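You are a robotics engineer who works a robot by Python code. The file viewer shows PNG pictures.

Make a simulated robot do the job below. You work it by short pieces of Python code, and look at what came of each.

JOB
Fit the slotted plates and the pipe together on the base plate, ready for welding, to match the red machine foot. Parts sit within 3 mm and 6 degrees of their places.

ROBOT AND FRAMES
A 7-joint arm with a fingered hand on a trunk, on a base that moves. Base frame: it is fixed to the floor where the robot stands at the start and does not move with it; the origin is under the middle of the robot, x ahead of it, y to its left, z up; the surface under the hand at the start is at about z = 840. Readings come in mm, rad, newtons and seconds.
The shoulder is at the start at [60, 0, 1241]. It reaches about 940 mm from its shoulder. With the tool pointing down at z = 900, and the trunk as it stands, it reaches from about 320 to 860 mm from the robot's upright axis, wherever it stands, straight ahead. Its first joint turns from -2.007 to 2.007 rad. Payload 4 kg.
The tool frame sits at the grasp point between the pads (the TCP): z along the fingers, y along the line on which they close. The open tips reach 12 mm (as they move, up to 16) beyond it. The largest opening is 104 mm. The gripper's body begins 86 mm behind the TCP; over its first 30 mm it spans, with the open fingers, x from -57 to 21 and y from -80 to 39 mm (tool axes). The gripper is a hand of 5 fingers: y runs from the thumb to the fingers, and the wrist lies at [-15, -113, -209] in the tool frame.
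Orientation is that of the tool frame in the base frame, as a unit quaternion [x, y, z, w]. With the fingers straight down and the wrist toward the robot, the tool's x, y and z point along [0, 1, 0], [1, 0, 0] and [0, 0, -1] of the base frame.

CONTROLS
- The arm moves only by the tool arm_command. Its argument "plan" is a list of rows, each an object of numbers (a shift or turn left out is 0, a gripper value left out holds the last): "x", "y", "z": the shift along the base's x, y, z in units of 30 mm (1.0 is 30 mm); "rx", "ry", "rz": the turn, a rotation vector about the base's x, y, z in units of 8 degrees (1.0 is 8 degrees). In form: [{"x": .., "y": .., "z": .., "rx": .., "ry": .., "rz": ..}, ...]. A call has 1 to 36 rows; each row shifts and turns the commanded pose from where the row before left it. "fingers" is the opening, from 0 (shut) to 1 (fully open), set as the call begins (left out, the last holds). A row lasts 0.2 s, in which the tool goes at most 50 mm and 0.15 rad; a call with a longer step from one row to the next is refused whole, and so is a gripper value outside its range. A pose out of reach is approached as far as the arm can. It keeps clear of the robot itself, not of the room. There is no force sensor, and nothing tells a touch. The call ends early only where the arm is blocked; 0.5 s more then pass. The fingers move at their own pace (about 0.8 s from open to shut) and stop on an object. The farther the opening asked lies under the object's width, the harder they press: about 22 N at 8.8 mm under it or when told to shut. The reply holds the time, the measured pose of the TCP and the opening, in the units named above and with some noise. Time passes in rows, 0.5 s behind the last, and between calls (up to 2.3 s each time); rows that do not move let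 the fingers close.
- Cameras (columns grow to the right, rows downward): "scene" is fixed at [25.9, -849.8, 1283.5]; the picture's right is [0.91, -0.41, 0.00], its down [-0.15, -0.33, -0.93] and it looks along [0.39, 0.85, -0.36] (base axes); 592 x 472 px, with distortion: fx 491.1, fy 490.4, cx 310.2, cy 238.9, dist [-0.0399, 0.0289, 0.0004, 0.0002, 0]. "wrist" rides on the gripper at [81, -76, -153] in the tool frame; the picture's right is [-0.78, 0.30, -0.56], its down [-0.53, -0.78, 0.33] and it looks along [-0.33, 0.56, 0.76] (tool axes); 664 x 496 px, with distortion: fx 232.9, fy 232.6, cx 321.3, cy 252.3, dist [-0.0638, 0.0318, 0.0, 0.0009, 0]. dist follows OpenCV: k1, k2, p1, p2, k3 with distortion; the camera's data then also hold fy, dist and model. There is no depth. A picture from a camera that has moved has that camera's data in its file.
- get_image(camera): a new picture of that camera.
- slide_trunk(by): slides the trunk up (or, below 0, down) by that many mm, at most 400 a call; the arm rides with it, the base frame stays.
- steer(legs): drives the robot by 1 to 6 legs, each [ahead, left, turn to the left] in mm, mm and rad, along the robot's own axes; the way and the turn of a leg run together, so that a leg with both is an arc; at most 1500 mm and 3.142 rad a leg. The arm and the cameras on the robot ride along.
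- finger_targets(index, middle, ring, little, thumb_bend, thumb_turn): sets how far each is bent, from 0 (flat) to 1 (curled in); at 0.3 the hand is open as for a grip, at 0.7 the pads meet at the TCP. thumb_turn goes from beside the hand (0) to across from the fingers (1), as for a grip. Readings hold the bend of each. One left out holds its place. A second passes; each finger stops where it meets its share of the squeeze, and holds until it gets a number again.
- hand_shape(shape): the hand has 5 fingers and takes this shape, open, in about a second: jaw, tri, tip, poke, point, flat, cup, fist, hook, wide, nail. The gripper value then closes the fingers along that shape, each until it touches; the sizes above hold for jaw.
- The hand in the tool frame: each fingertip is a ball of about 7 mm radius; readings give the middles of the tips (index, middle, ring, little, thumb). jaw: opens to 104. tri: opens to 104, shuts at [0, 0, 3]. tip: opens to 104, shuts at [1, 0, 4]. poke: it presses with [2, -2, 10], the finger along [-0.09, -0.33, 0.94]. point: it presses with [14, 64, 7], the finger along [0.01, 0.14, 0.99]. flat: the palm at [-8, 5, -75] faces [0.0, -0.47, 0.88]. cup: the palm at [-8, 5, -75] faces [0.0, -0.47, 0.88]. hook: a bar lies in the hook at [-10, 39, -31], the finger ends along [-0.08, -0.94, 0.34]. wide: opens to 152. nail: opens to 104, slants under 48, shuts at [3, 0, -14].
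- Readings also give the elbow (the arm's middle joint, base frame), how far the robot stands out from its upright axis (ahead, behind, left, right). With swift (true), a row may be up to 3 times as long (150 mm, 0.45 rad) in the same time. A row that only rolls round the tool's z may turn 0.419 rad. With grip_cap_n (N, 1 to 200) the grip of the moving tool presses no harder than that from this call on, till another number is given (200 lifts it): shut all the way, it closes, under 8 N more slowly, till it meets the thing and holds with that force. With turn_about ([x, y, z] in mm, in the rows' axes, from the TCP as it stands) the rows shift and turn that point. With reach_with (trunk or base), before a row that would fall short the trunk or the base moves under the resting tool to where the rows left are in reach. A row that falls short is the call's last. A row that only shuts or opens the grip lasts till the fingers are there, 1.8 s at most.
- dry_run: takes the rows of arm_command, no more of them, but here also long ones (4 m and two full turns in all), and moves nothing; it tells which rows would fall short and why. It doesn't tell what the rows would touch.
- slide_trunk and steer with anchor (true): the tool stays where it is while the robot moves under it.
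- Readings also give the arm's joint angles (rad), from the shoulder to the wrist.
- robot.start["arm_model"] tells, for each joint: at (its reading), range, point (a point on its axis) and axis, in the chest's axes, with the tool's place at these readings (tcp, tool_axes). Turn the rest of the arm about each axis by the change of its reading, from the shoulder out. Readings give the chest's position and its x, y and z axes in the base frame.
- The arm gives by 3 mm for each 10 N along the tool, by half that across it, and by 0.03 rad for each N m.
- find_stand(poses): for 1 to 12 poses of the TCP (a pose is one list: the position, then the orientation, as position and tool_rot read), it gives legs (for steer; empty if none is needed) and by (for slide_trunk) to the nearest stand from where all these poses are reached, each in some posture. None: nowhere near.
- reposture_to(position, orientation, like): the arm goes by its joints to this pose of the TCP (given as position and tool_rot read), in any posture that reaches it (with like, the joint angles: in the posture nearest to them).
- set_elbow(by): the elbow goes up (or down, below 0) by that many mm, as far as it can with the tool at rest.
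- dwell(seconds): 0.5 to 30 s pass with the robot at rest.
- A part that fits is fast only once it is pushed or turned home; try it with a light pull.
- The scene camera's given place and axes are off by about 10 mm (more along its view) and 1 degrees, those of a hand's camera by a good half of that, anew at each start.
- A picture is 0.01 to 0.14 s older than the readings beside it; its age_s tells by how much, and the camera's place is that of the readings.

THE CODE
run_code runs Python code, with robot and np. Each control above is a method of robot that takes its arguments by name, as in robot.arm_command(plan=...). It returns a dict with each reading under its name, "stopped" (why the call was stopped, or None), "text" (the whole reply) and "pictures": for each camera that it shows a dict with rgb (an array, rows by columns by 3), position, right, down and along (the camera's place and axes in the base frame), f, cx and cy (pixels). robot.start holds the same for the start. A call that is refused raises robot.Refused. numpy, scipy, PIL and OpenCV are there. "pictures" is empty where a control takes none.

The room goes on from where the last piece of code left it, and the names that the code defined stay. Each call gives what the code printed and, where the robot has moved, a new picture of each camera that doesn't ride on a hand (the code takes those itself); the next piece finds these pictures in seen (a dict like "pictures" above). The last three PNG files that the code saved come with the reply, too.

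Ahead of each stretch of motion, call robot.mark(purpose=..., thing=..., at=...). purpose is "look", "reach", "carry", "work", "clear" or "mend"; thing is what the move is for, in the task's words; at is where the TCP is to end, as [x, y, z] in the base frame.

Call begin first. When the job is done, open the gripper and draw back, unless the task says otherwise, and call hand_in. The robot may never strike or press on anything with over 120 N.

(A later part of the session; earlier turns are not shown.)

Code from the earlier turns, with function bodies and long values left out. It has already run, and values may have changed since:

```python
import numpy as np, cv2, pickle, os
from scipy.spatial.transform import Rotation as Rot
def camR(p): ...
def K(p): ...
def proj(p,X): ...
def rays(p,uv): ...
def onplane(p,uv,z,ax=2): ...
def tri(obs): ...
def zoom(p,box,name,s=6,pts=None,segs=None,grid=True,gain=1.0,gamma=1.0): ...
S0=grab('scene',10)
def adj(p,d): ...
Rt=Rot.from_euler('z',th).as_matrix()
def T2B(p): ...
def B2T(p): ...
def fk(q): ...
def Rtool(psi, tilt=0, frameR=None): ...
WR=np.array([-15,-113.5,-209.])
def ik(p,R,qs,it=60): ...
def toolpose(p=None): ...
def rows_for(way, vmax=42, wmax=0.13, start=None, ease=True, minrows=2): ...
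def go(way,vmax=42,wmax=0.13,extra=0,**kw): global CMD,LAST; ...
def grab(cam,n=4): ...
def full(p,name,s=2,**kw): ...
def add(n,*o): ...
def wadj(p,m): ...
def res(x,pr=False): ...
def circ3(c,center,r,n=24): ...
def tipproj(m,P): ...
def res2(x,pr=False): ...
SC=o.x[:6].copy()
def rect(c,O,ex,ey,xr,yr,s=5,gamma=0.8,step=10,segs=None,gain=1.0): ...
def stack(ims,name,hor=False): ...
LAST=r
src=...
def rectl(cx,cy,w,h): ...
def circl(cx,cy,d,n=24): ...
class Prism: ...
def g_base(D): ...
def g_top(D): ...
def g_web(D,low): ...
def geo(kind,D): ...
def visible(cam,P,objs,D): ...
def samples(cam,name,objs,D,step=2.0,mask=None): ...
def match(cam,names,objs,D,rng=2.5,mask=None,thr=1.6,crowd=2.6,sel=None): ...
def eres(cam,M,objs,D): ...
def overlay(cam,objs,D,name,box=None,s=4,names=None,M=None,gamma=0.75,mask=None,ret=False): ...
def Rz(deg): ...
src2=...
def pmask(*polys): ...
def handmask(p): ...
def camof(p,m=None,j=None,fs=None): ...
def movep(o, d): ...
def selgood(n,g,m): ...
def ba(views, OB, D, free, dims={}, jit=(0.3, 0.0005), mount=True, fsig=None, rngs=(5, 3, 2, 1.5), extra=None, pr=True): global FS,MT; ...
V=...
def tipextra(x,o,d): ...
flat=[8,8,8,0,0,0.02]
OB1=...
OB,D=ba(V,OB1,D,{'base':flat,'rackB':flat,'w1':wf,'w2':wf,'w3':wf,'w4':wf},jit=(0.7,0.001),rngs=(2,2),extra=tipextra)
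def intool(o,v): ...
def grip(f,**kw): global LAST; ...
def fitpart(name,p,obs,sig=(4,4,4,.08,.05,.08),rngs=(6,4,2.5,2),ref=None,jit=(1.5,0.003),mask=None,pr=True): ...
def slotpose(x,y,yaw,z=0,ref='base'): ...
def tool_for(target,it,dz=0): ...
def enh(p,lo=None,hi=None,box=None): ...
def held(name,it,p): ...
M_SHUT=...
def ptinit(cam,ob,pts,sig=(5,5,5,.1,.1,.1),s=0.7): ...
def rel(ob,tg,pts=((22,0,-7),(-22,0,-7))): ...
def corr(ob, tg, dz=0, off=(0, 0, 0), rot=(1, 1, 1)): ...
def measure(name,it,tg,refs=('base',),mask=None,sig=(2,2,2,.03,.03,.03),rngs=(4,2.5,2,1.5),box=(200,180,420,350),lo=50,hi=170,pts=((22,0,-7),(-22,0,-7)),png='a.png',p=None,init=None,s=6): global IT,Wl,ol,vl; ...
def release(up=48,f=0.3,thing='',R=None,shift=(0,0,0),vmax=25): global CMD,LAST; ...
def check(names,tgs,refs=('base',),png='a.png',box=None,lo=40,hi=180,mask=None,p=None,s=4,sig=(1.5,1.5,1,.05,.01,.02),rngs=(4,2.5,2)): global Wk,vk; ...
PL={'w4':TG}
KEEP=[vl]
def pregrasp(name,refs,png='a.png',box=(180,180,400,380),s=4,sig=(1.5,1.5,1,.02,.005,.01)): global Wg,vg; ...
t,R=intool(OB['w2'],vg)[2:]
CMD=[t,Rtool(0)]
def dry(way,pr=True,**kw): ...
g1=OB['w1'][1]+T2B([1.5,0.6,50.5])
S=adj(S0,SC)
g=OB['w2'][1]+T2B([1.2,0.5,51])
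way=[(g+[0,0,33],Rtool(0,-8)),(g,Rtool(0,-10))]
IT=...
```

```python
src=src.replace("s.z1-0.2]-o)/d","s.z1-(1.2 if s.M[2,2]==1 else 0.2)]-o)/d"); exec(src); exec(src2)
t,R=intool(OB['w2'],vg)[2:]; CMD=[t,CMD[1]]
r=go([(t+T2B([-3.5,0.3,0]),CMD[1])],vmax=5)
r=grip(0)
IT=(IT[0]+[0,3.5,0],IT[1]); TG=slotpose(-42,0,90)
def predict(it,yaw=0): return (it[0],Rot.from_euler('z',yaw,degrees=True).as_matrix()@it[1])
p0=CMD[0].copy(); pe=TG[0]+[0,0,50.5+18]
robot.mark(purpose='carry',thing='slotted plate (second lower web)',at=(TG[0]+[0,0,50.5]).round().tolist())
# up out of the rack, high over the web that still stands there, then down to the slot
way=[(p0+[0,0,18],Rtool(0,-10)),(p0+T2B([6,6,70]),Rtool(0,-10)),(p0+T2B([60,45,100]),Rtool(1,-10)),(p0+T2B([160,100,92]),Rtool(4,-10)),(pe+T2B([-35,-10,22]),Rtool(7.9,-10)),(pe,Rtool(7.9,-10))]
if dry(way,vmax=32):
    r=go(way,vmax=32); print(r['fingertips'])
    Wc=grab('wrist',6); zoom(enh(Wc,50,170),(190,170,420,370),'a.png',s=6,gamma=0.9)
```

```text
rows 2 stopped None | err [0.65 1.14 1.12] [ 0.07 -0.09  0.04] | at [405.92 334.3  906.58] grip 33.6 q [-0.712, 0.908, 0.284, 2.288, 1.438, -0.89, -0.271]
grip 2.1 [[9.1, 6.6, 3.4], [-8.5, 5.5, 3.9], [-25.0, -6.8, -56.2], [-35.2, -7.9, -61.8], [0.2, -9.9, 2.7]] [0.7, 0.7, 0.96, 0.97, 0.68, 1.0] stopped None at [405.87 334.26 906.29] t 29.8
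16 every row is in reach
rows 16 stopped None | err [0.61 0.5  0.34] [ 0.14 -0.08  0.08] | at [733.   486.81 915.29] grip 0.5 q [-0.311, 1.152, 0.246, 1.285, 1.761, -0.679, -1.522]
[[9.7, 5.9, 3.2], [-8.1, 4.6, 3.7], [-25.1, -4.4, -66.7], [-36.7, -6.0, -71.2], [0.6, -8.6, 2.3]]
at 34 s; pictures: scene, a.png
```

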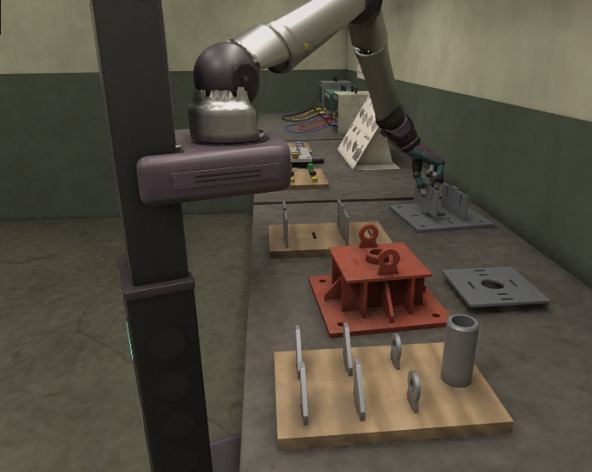

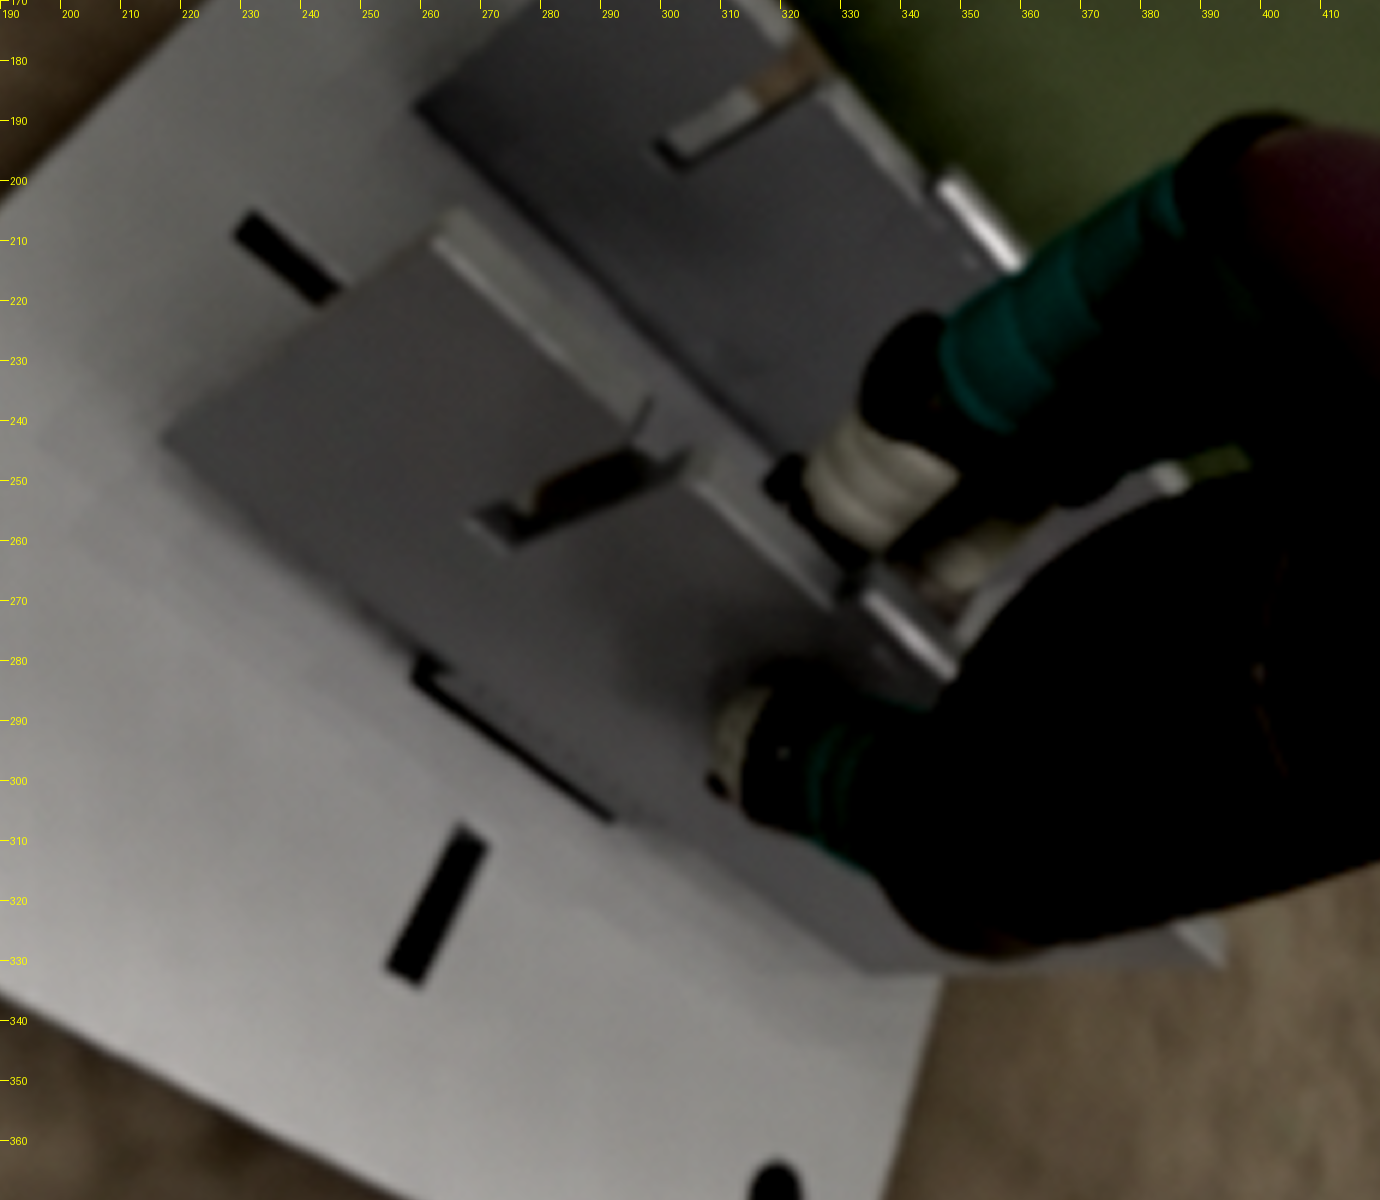

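```python
ob=measure('w2',IT,TG,p=Wc,init=[((75,3,70),(261,210.5)),((75,3,0),(216.3,243.3)),((-75,3,0),(334.7,332.3)),((-75,3,70),(394,331.3))],rngs=(2.5,2,1.5))
```

```text
ptinit [ 0.31  0.96 -0.67  1.64 -0.02 -2.22] res [ 0.1  0.  -0.1 -0.1  0.3  0.  -0.2  0. ]
 view 0 {'base': 304, 'w2': 131} med 0.10 [-0.25 -0.5  -0.17] [ 0.06 -0.11 -0.03]
  w2 [730.41 487.64 863.64] zyx [95.12 -0.33  1.61] sd [0.83 0.57 1.08 0.36 0.34 0.24]
part vs place: shift [ 1.53  1.83 17.18] turn [ 1.61 -0.34 -0.78] | points [[1.57, 1.73, 17.31], [1.58, 2.33, 17.05]]
in tool [10.38 -2.54 50.54] moved in grip [ 0.86 -1.44  0.66] [2.2  0.38 2.03] tips in part [[8.1, -6.6, 47.0], [-9.6, -6.1, 49.6], [-1.4, 7.6, 49.0]]
at 34 s; pictures: a.png
```

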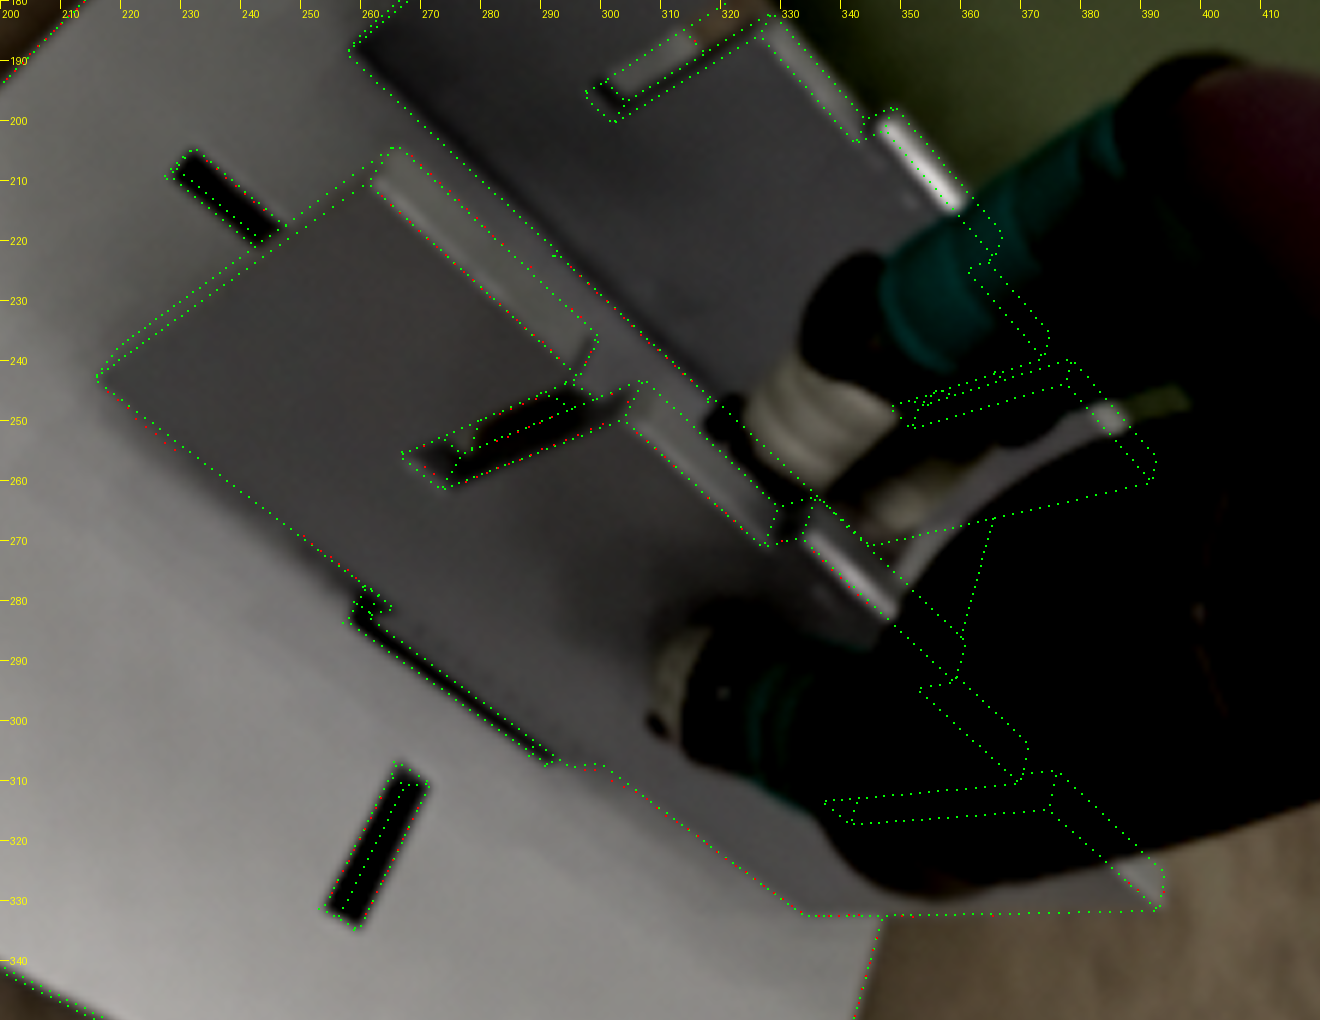

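```python
KEEP.append(vl)
r=go([corr(ob,TG,9.8)],vmax=4,wmax=0.03)
ob=measure('w2',IT,TG,rngs=(2.5,2,1.5))
```

```text
rows 2 stopped None | err [1.23 0.93 1.85] [ 0.08 -0.11 -0.07] | at [734.14 486.08 909.47] grip 0.4 q [-0.333, 1.162, 0.216, 1.293, 1.712, -0.665, -1.463]
 view 0 {'base': 234, 'w2': 150} med 0.10 [-0.79 -0.11 -0.83] [ 0.04 -0.07 -0.05]
  w2 [731.66 487.42 857.39] zyx [96.02 -0.16  0.44] sd [0.78 0.55 0.99 0.35 0.31 0.22]
part vs place: shift [ 1.18  0.6  10.93] turn [ 0.44 -0.16  0.11] | points [[1.2, 0.7, 10.99], [1.2, 0.61, 10.87]]
in tool [10.85 -3.13 50.1 ] moved in grip [ 0.47 -0.59 -0.44] [ 0.35  0.26 -0.34] tips in part [[7.7, -6.9, 46.6], [-9.9, -6.3, 49.3], [-1.7, 9.0, 48.4]]
at 35 s; pictures: scene, a.png
```

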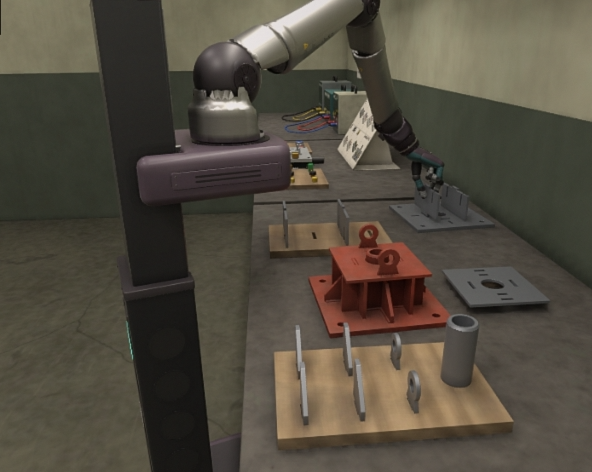

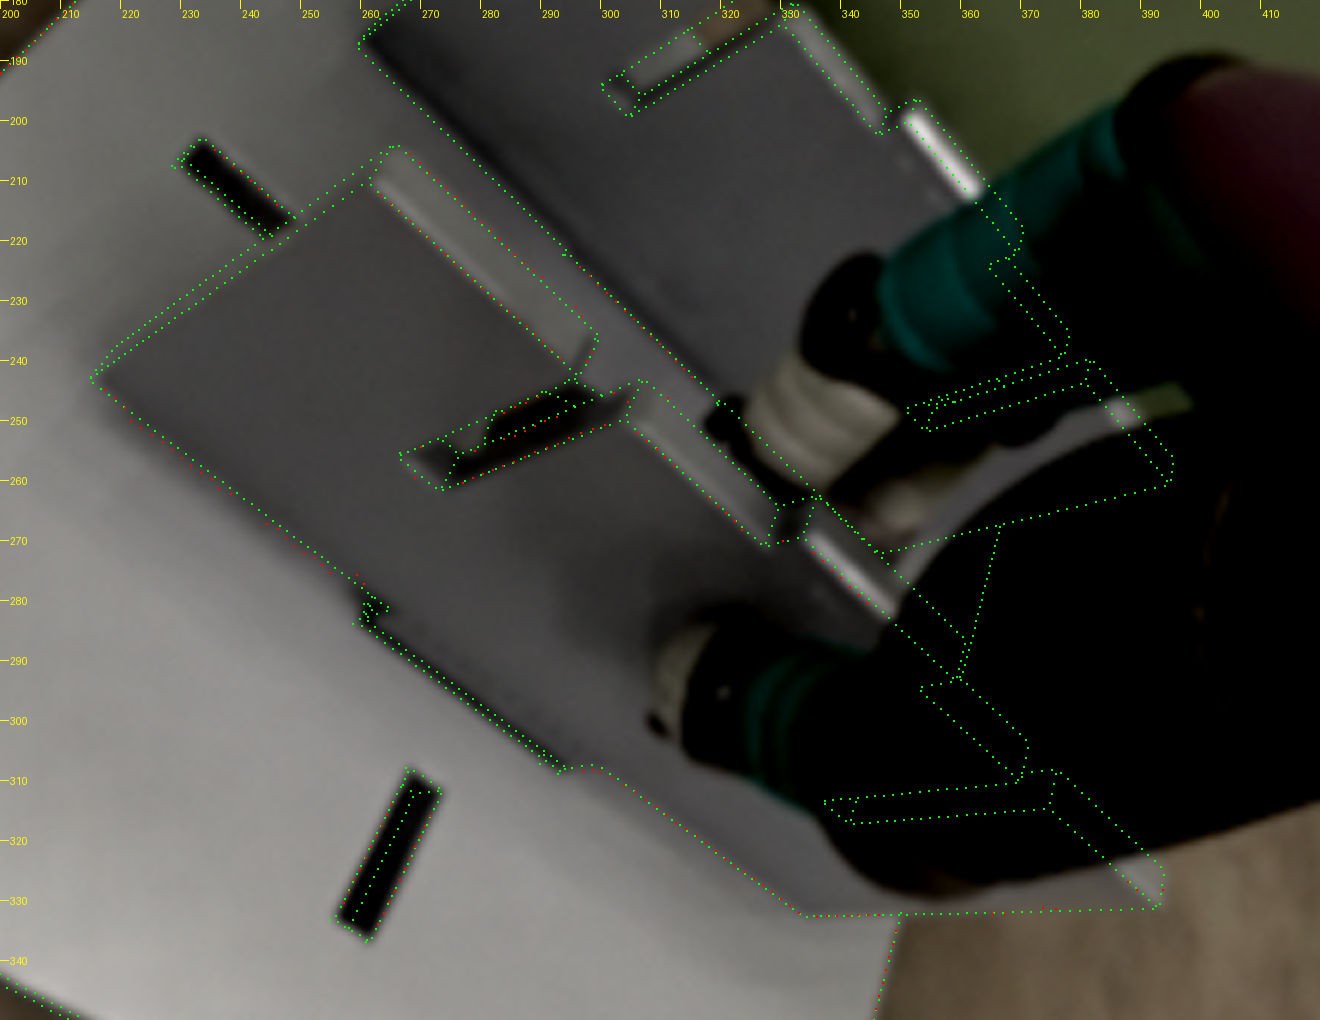

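```python
robot.mark(purpose='work',thing='slotted plate (second lower web) into its slot',at=corr(ob,TG,0)[0].round().tolist())
off=(0.3,0.25,0)
r=go([corr(ob,TG,10,off),corr(ob,TG,-0.3,off)],vmax=3,wmax=0.03)
ob=measure('w2',IT,TG,rngs=(2.5,2,1.5))
```

```text
rows 6 stopped None | err [0.24 1.61 2.26] [ 0.07 -0.12  0.02] | at [733.2  486.01 898.66] grip 0.4 q [-0.346, 1.185, 0.202, 1.286, 1.688, -0.661, -1.429]
 view 0 {'base': 259, 'w2': 154} med 0.07 [-0.46 -0.37 -0.75] [ 0.01 -0.04 -0.02]
  w2 [732.43 486.78 846.25] zyx [95.78 -0.14 -0.79] sd [0.75 0.48 0.98 0.31 0.32 0.18]
part vs place: shift [ 0.47 -0.09 -0.2 ] turn [-0.79 -0.14 -0.13] | points [[0.48, -0.23, -0.15], [0.48, -0.14, -0.26]]
in tool [10.61 -2.19 50.58] moved in grip [-0.24  0.93  0.48] [-0.75  0.13  0.39] tips in part [[8.2, -6.6, 46.9], [-9.5, -6.0, 49.7], [-1.3, 9.3, 49.0]]
at 36 s; pictures: scene, a.png
```

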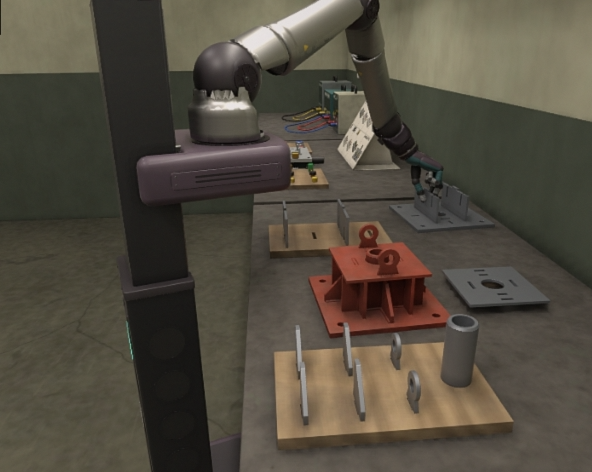

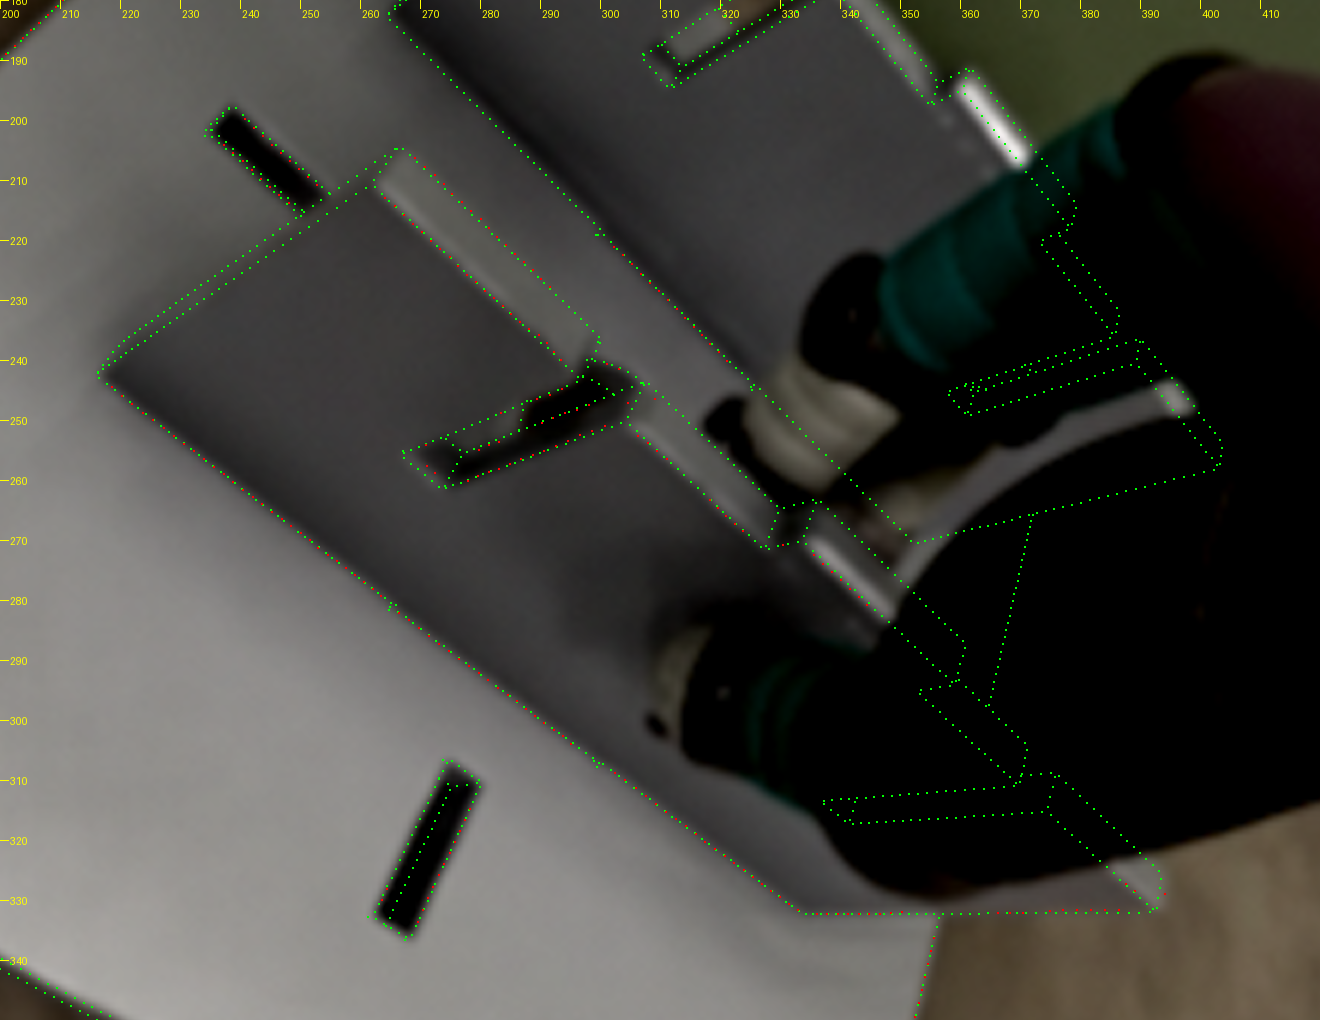

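```python
PL['w2']=TG; OB['w2']=('low',*TG); KEEP.append(vl)
release(54,0.32,'slotted plate (second lower web)')
o=check(['w2','w4'],[PL['w2'],PL['w4']],box=(60,120,420,450),s=3,png='b.png'); KEEP.append(vk)
OB['w2']=o['w2']; 
g=OB['w3'][1]+T2B([0.8,-0.5,50])
way=[(T2B([670,455,970]),Rtool(7,-10)),(g+T2B([35,12,62]),Rtool(0,-10)),(g+[0,0,40],Rtool(0,-10)),(g,Rtool(0,-10))]
if dry(way):
    robot.mark(purpose='reach',thing='slotted plate (first upper web)',at=g.round().tolist())
    r=go(way); IT=pregrasp('w3',['base','rackB','w1'])
```

```text
released None 33.9 [-2.45  0.54 -0.71]
 view 0 {'base': 279, 'w2': 128, 'w4': 132} med 0.10 [-0.36 -0.41 -0.69] [ 0.09 -0.08 -0.05]
  w2 [732.39 486.66 846.45] zyx [95.71 -0.01 -0.49] sd [0.62 0.4  0.94 0.23 0.46 0.24]
  w4 [816.38 495.41 846.61] zyx [95.36  0.13 -0.39] sd [0.35 0.61 0.78 0.35 0.33 0.31]
w2 part vs place: shift [ 0.35 -0.04 -0.01] turn [-0.49 -0.01 -0.19] | points [[0.34, 0.55, -0.02]]
w4 part vs place: shift [ 0.41 -0.48  0.16] turn [-0.39  0.14 -0.54] | points [[0.58, -0.01, 0.15]]
10 every row is in reach
rows 10 stopped None | err [ 0.1  -1.01  3.17] [-0.23 -0.2   0.16] | at [475.19 332.57 908.49] grip 33.9 q [-0.555, 0.89, 0.216, 2.222, 1.335, -0.819, -0.412]
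 view 0 {'base': 178, 'rackB': 132, 'w1': 132, 'w3': 137} med 0.14 [-2.12  0.42 -0.78] [ 0.09 -0.15  0.03]
  w3 [473.46 334.18 855.34] zyx [89.99  0.02 -0.19] sd [0.31 0.35 0.72 0.23 0.22 0.23]
in tool [10.16 -0.32 51.43] [[0.984, 0.003, -0.176], [0.004, -1.0, 0.003], [-0.176, -0.004, -0.984]]
at 41 s; pictures: scene, b.png, a.png
```

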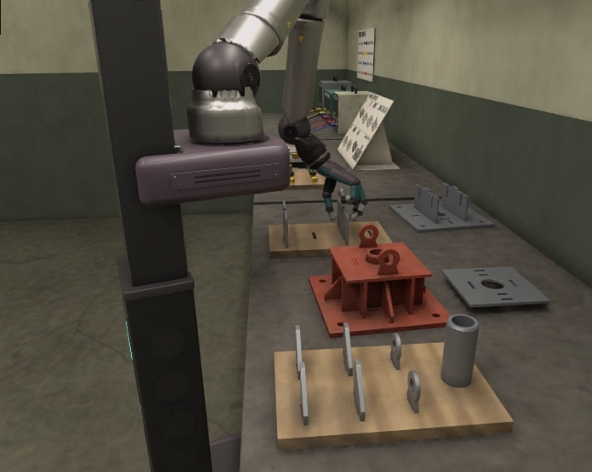

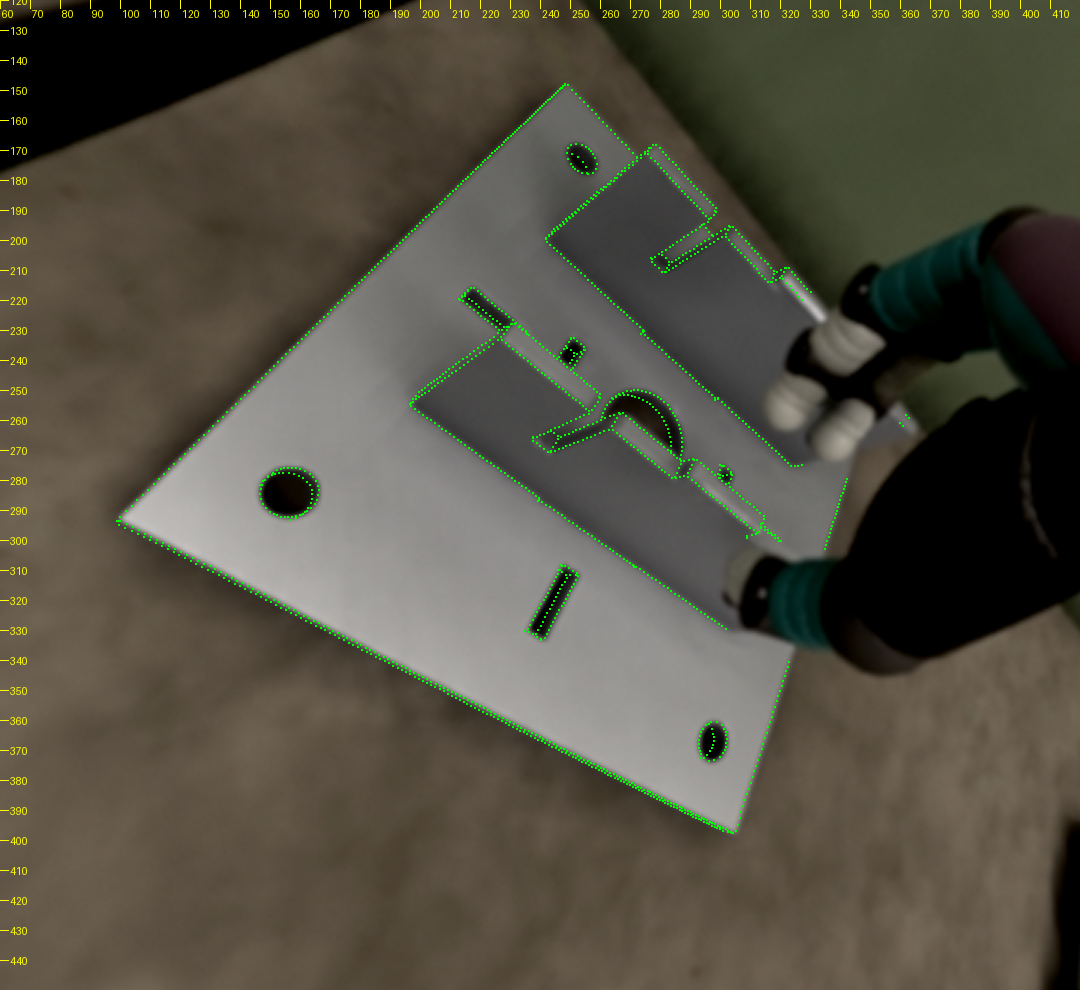

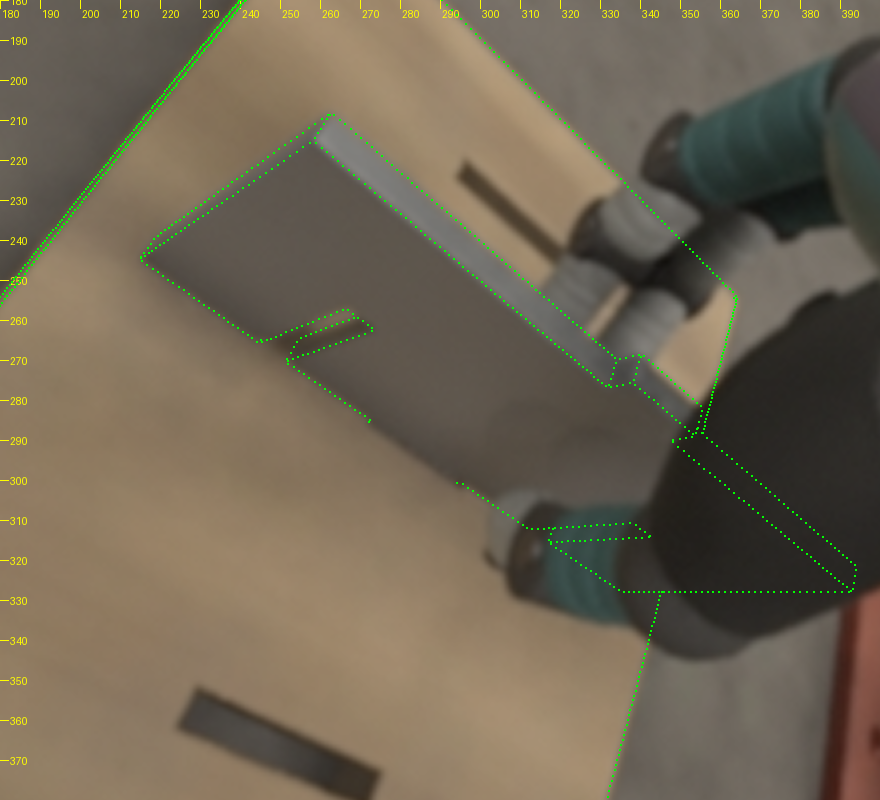

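```python
OB['w4']=('low',*slotpose(42.3,0.3,89.6)); 
TG=slotpose(0,42,180); ITp=predict((IT[0]+[0,-1.5,0],IT[1]),3.0)
p0=CMD[0].copy(); pe,Re=tool_for(TG,ITp,82)
way=[(p0+[0,0,18],Rtool(0,-10)),(p0+T2B([15,12,50]),Rtool(4,-10)),(p0+T2B([150,105,92]),Rtool(50,-10)),(pe+T2B([-25,-8,18]),Rtool(92,-10)),(pe,Re)]
if dry(way,vmax=32):
    r=grip(0)
    robot.mark(purpose='carry',thing='slotted plate (first upper web)',at=tool_for(TG,ITp,0)[0].round().tolist())
    r=go(way,vmax=32); print(r['fingertips'])
    Wc=grab('wrist',6); zoom(enh(Wc,40,190),(170,150,420,380),'a.png',s=6,gamma=0.9); full(Wc,'b.png',s=1.5)
```

```text
17 every row is in reach
grip 0.2 [[10.0, 5.5, 4.1], [-8.0, 4.4, 4.2], [-24.4, -7.2, -59.2], [-36.1, -7.8, -66.9], [1.0, -9.6, 2.7]] [0.7, 0.7, 0.98, 1.0, 0.68, 1.0] stopped None at [473.78 332.4  906.83] t 43.3
rows 17 stopped None | err [-0.79 -0.79  1.24] [ 0.11  0.3  -0.14] | at [769.68 533.9  982.11] grip 1.6 q [-0.049, 1.203, 0.36, 0.941, 0.358, 0.698, -1.573]
[[7.9, 5.9, 4.2], [-10.9, 5.3, 4.8], [-25.3, -3.7, -65.8], [-36.4, -5.7, -70.7], [-1.3, -8.0, 2.2]]
at 47 s; pictures: scene, a.png, b.png
```

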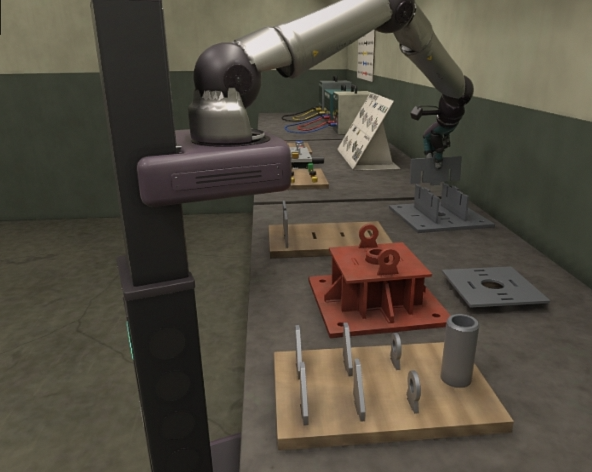

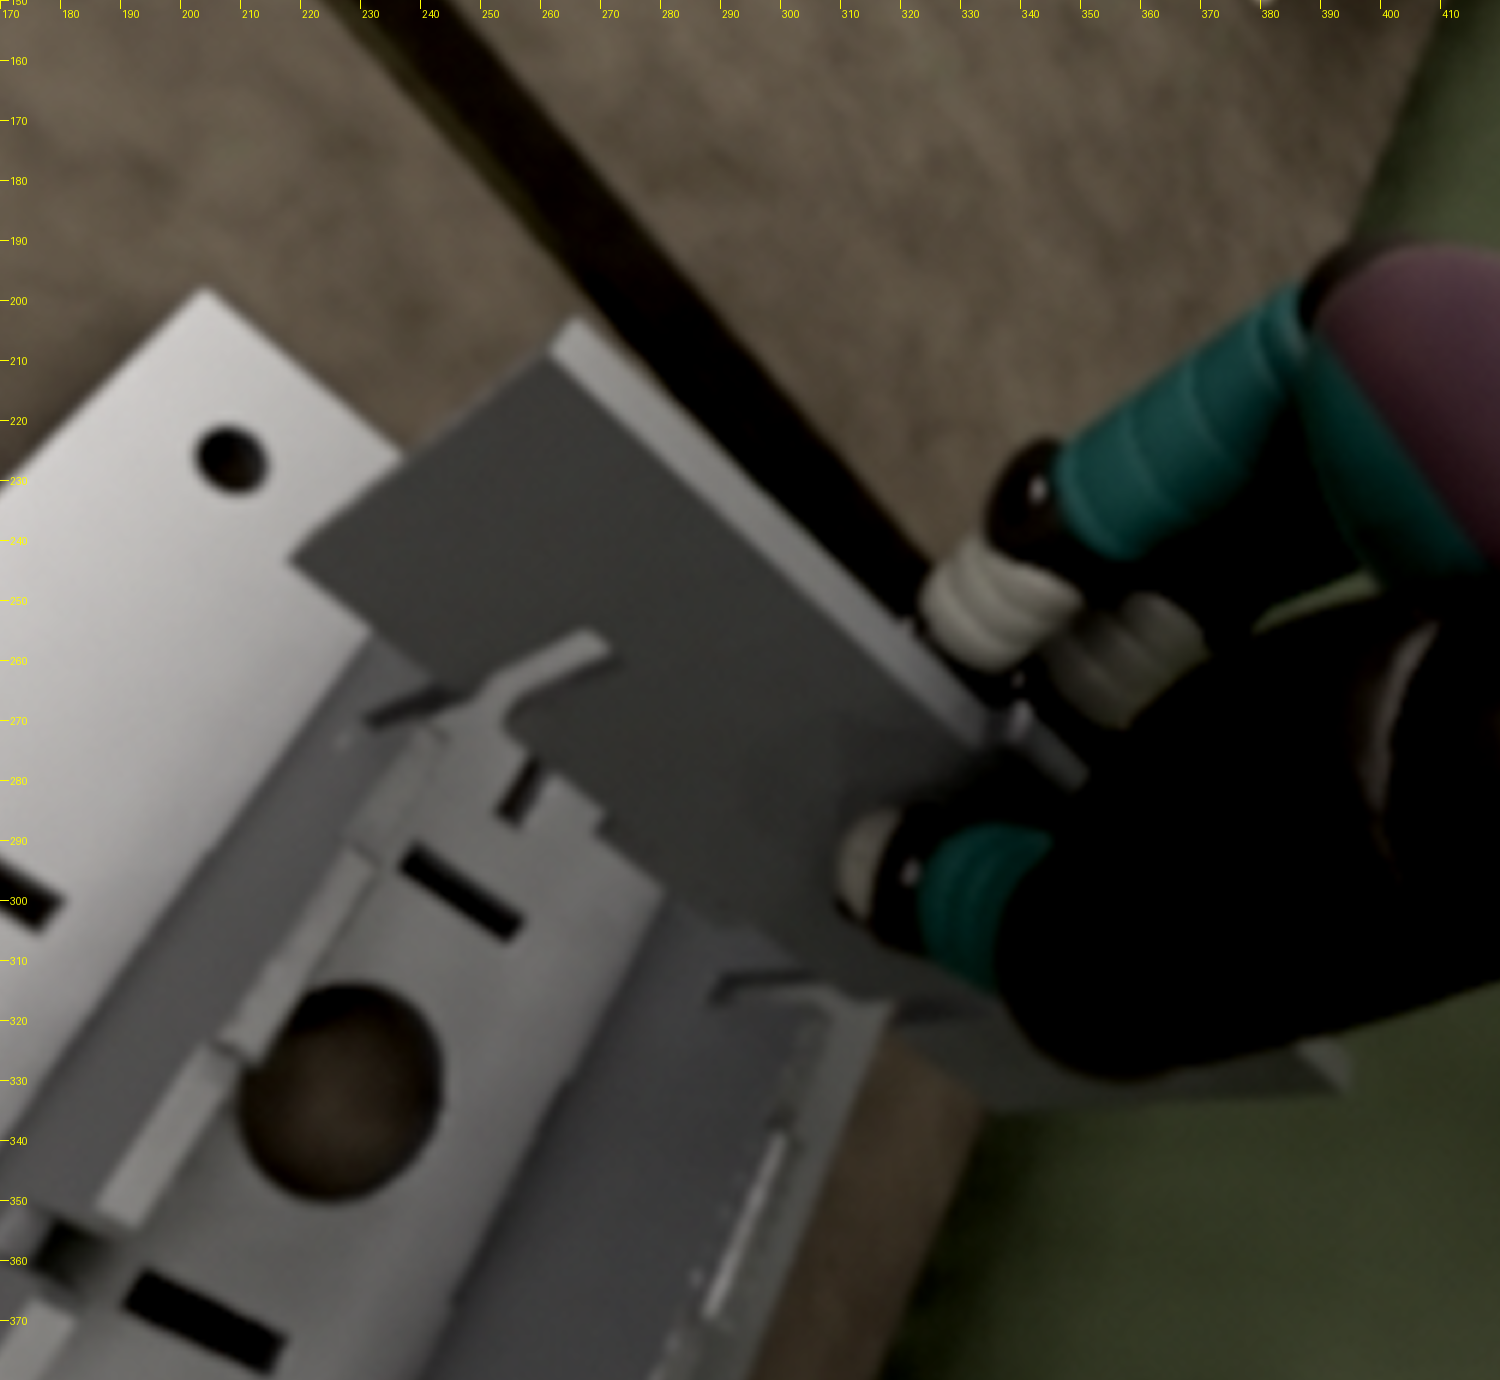

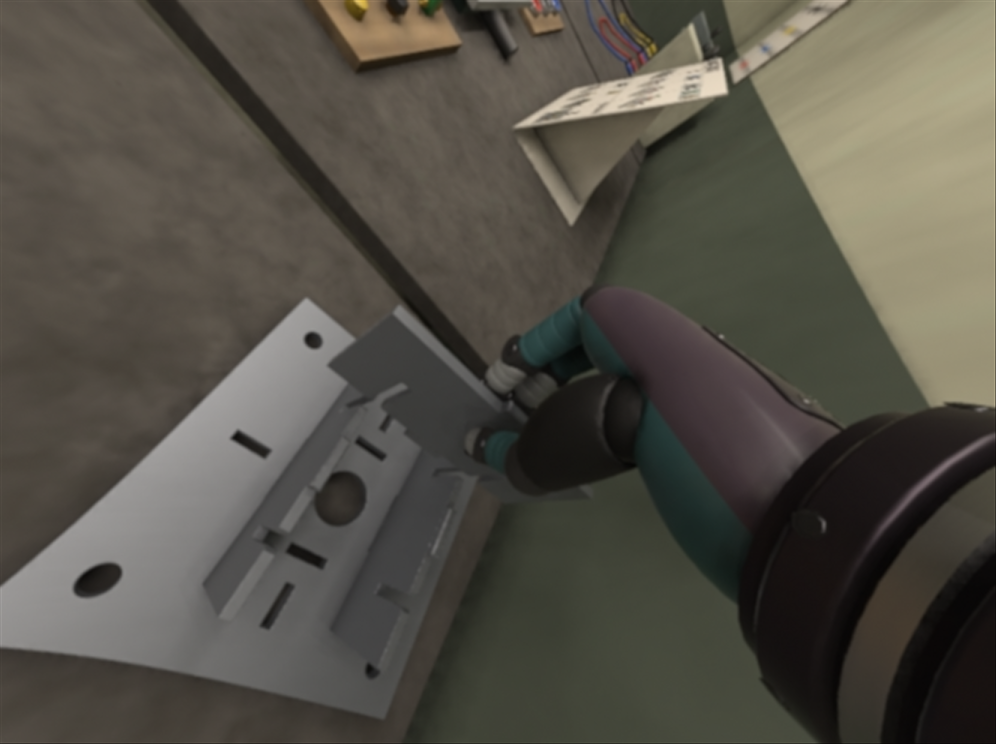

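```python
o=dict(OB); o['w3']=held('w3',ITp,Wc)
vn=dict(p=Wc,mask=M_SHUT|pmask([(210,243),(266,196),(400,335),(330,340)]),names=['base','w2','w4'],objs=['base','w2','w4']); ba([vn],OB,D,{},jit=(3,0.006),mount=False,rngs=(6,4,2.5))
OBR=dict(OB); OBR.update({'r1':OB1['w1'],'r2':OB1['w2'],'r3':OB1['w3'],'r4':OB1['w4']})
rn=['base','rackB','r1','r2','r3','r4']
for v in V: v['names']=rn; v['objs']=rn
m1=M_SHUT|pmask([(205,255),(252,195),(415,325),(345,345)])
m2=M_SHUT|pmask([(205,245),(262,195),(415,325),(330,340)])|pmask([(250,190),(330,120),(420,240),(340,280)])
CAL=V+[dict(p=KEEP[0]['p'],mask=m1,names=['base'],objs=['base']),dict(p=KEEP[1]['p'],mask=handmask(KEEP[1]['p']),names=['base'],objs=['base','w4']),dict(p=KEEP[-1]['p'],mask=handmask(KEEP[-1]['p']),names=['base'],objs=['base','w4','w2']),dict(vn,names=['base'])]
for v,k in zip(CAL[-4:-1],(KEEP[0],KEEP[1],KEEP[-1])): v['j']=k['j'].copy()
wf2=[3,3,3,0.02,0.001,0.02]
o2,_=ba(CAL,OBR,D,{'base':flat,'rackB':flat,'r1':wf2,'r2':wf2,'r3':wf2,'r4':wf2},jit=(0.7,0.0015),rngs=(2.5,2),extra=tipextra,fsig=[0.003,1,1,0.003])
```

```text
view 0 {'base': 567, 'w2': 219, 'w4': 204} med 0.10 [-0.35 -0.35 -1.22] [0.11 0.03 0.02]
mount [-4.16 -5.4   6.91  0.56 -0.19 -0.09] sd [0.38 0.42 0.63 0.07 0.06 0.06] fs [ 0.18 -0.24 -0.46  0.05]
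 view 0 {'base': 105, 'rackB': 178, 'r2': 12, 'r3': 139, 'r4': 148} med 0.08 [ 0.59 -0.12 -0.21] [-0.07 -0.12  0.03]
 view 1 {'base': 186, 'rackB': 135, 'r1': 154, 'r2': 195, 'r3': 166, 'r4': 127} med 0.12 [-0.92  0.55  0.18] [0.04 0.1  0.01]
 view 2 {'base': 131, 'rackB': 46, 'r1': 57, 'r2': 26, 'r3': 25, 'r4': 36} med 0.24 [-0.06  0.02  0.46] [ 0.03 -0.02  0.05]
 view 3 {'base': 168, 'rackB': 83, 'r1': 63, 'r2': 35, 'r3': 22} med 0.15 [0.16 0.24 0.75] [ 0.02 -0.01 -0.02]
 view 4 {'base': 430, 'rackB': 435, 'r2': 224, 'r3': 140, 'r4': 142} med 0.07 [ 0.37 -0.6  -0.53] [0.01 0.07 0.03]
 view 5 {'base': 446, 'rackB': 398, 'r2': 133, 'r3': 291, 'r4': 151} med 0.10 [0.88 0.52 0.18] [-0.07  0.05  0.01]
 view 6 {'base': 590} med 0.05 [-1.03 -0.62  0.53] [-0.04 -0.03 -0.05]
 view 7 {'base': 646} med 0.05 [-0.43 -0.51 -0.56] [ 0.04 -0.   -0.  ]
 view 8 {'base': 274} med 0.07 [ 0.18  0.22 -0.18] [ 0.02 -0.02 -0.05]
 view 9 {'base': 565} med 0.06 [ 0.21  0.31 -0.63] [ 0.03  0.02 -0.  ]
  base [774.72 491.01 846.76] zyx [5.9 0.  0. ] sd [0.43 0.39 0.62 0.   0.   0.06]
  rackB [439.42 334.22 855.15] zyx [0.06 0.   0.  ] sd [0.46 0.39 0.62 0.   0.   0.06]
  r1 [333.55 334.41 856.52] zyx [90.26 -0.01  0.61] sd [0.54 0.47 0.7  0.13 0.06 0.13]
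  r2 [404.38 334.18 855.62] zyx [90.04  0.01  0.05] sd [0.41 0.45 0.64 0.1  0.05 0.07]
  r3 [474.48 334.22 855.42] zyx [90.04  0.01 -0.03] sd [0.39 0.45 0.62 0.1  0.05 0.06]
  r4 [544.87 334.22 855.23] zyx [89.96  0.01 -0.35] sd [0.37 0.45 0.65 0.1  0.05 0.09]
at 47 s; pictures: none, as the robot has not moved
```

```python
OB['base']=o2['base']; OB['rackB']=o2['rackB']; OB['w1']=o2['r1']
PL['w4']=slotpose(42,0,90); PL['w2']=slotpose(-42,0,90); TG=slotpose(0,42,180)
OB['w4']=('low',*PL['w4']); OB['w2']=('low',*PL['w2'])
SEAT=[0.5,0.4,0.1,0.02,0.0005,0.008]
def measure(name,it,tg,refs=('base',),loose=(),mask=None,sig=(2,2,2,.03,.03,.03),rngs=(3,2,1.5),box=(200,180,420,350),lo=40,hi=180,pts=((22,0,-7),(-22,0,-7)),png='a.png',p=None,init=None,s=6,tipw=None,half=3):
    global IT,Wl,vl,ol
    Wl=p or grab('wrist',6); mask=M_SHUT if mask is None else mask
    o=dict(OB); o[name]=held(name,it,Wl)
    vl=dict(p=Wl,mask=mask,names=list(refs)+list(loose)); ba([vl],o,D,{},jit=(2,0.004),mount=False,rngs=(4,2.5),pr=False)
    _,_,t,Rl=intool(o[name],vl); o[name]=(o[name][0],t+Rl@it[0],Rl@it[1])
    if init: o[name]=ptinit(vl['cam'],o[name],init)
    vl['names']=list(refs)+list(loose)+[name]
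    ex=None
    if tipw:
        def ex(x,oo,d):
            q=(t+Wl['tips'][[0,1,4]]@Rl.T-oo[name][1])@oo[name][2]; sg=np.sign(q[2,1])
            return np.array([((q[0,1]+q[1,1])/2+q[2,1])/2*sg-0.6])/tipw
    ol,_=ba([vl],o,D,{**{n:SEAT for n in loose},name:list(sig)},jit=(2,0.004),mount=False,rngs=rngs,extra=ex)
    for n in loose: print(n,end=' '); rel(ol[n],PL[n],((42,0,70),(-42,0,70)))
    print('HELD',end=' '); rel(ol[name],tg,pts); IT=intool(ol[name],vl)[:2]
    print('in tool',IT[0],'moved in grip',IT[0]-it[0],np.degrees(Rot.from_matrix(IT[1]@it[1].T).as_rotvec()),'tips in part',((Wl['tips'][[0,1,4]]-IT[0])@IT[1]).round(1).tolist())
    overlay(enh(vl['cam'],lo,hi),ol,D,png,box=box,s=s,gamma=0.9,M=vl['M'])
    return ol[name]
UP=((42,0,0),(-42,0,0))
ob=measure('w3',ITp,TG,loose=['w2','w4'],p=Wc,init=[((75,3,70),(261,208.7)),((75,3,0),(217.8,243.3)),((-75,3,0),(334,335)),((-75,3,70),(394,332.5))],pts=UP,box=(130,180,420,460),s=5)
```

```text
ptinit [-1.24  0.45 -0.52  2.91  1.23 -1.18] res [ 0.2 -0.  -0.4 -0.1  0.8 -0.  -0.6  0.1]
 view 0 {'base': 572, 'w2': 226, 'w4': 204, 'w3': 163} med 0.08 [ 0.31  0.27 -0.63] [ 0.03  0.05 -0.  ]
  w2 [732.83 487.01 846.75] zyx [95.78 -0.   -0.22] sd [0.15 0.11 0.1  0.12 0.03 0.09]
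  w4 [816.91 495.64 846.77] zyx [95.73 -0.   -0.38] sd [0.17 0.16 0.1  0.17 0.03 0.15]
  w3 [770.23 531.44 929.42] zyx [-175.28    1.11    2.82] sd [0.48 0.38 0.7  0.25 0.37 0.25]
w2 part vs place: shift [ 0.32  0.07 -0.01] turn [-0.22 -0.   -0.12] | points [[0.32, 0.25, -0.01], [0.32, 0.42, -0.01]]
w4 part vs place: shift [ 0.26 -0.44  0.01] turn [-0.38  0.   -0.17] | points [[0.27, -0.11, 0.01], [0.27, 0.14, 0.01]]
HELD part vs place: shift [ 0.31  1.33 82.66] turn [ 2.83  1.08 -1.21] | points [[0.29, 0.46, 81.84], [0.33, 2.2, 83.47]]
in tool [ 8.96 -2.67 51.28] moved in grip [-1.21 -0.85 -0.15] [ 3.22 -1.24  0.52] tips in part [[6.7, -5.9, 47.0], [-12.0, -6.5, 49.3], [-3.1, 7.5, 49.8]]
at 47 s; pictures: a.png
```

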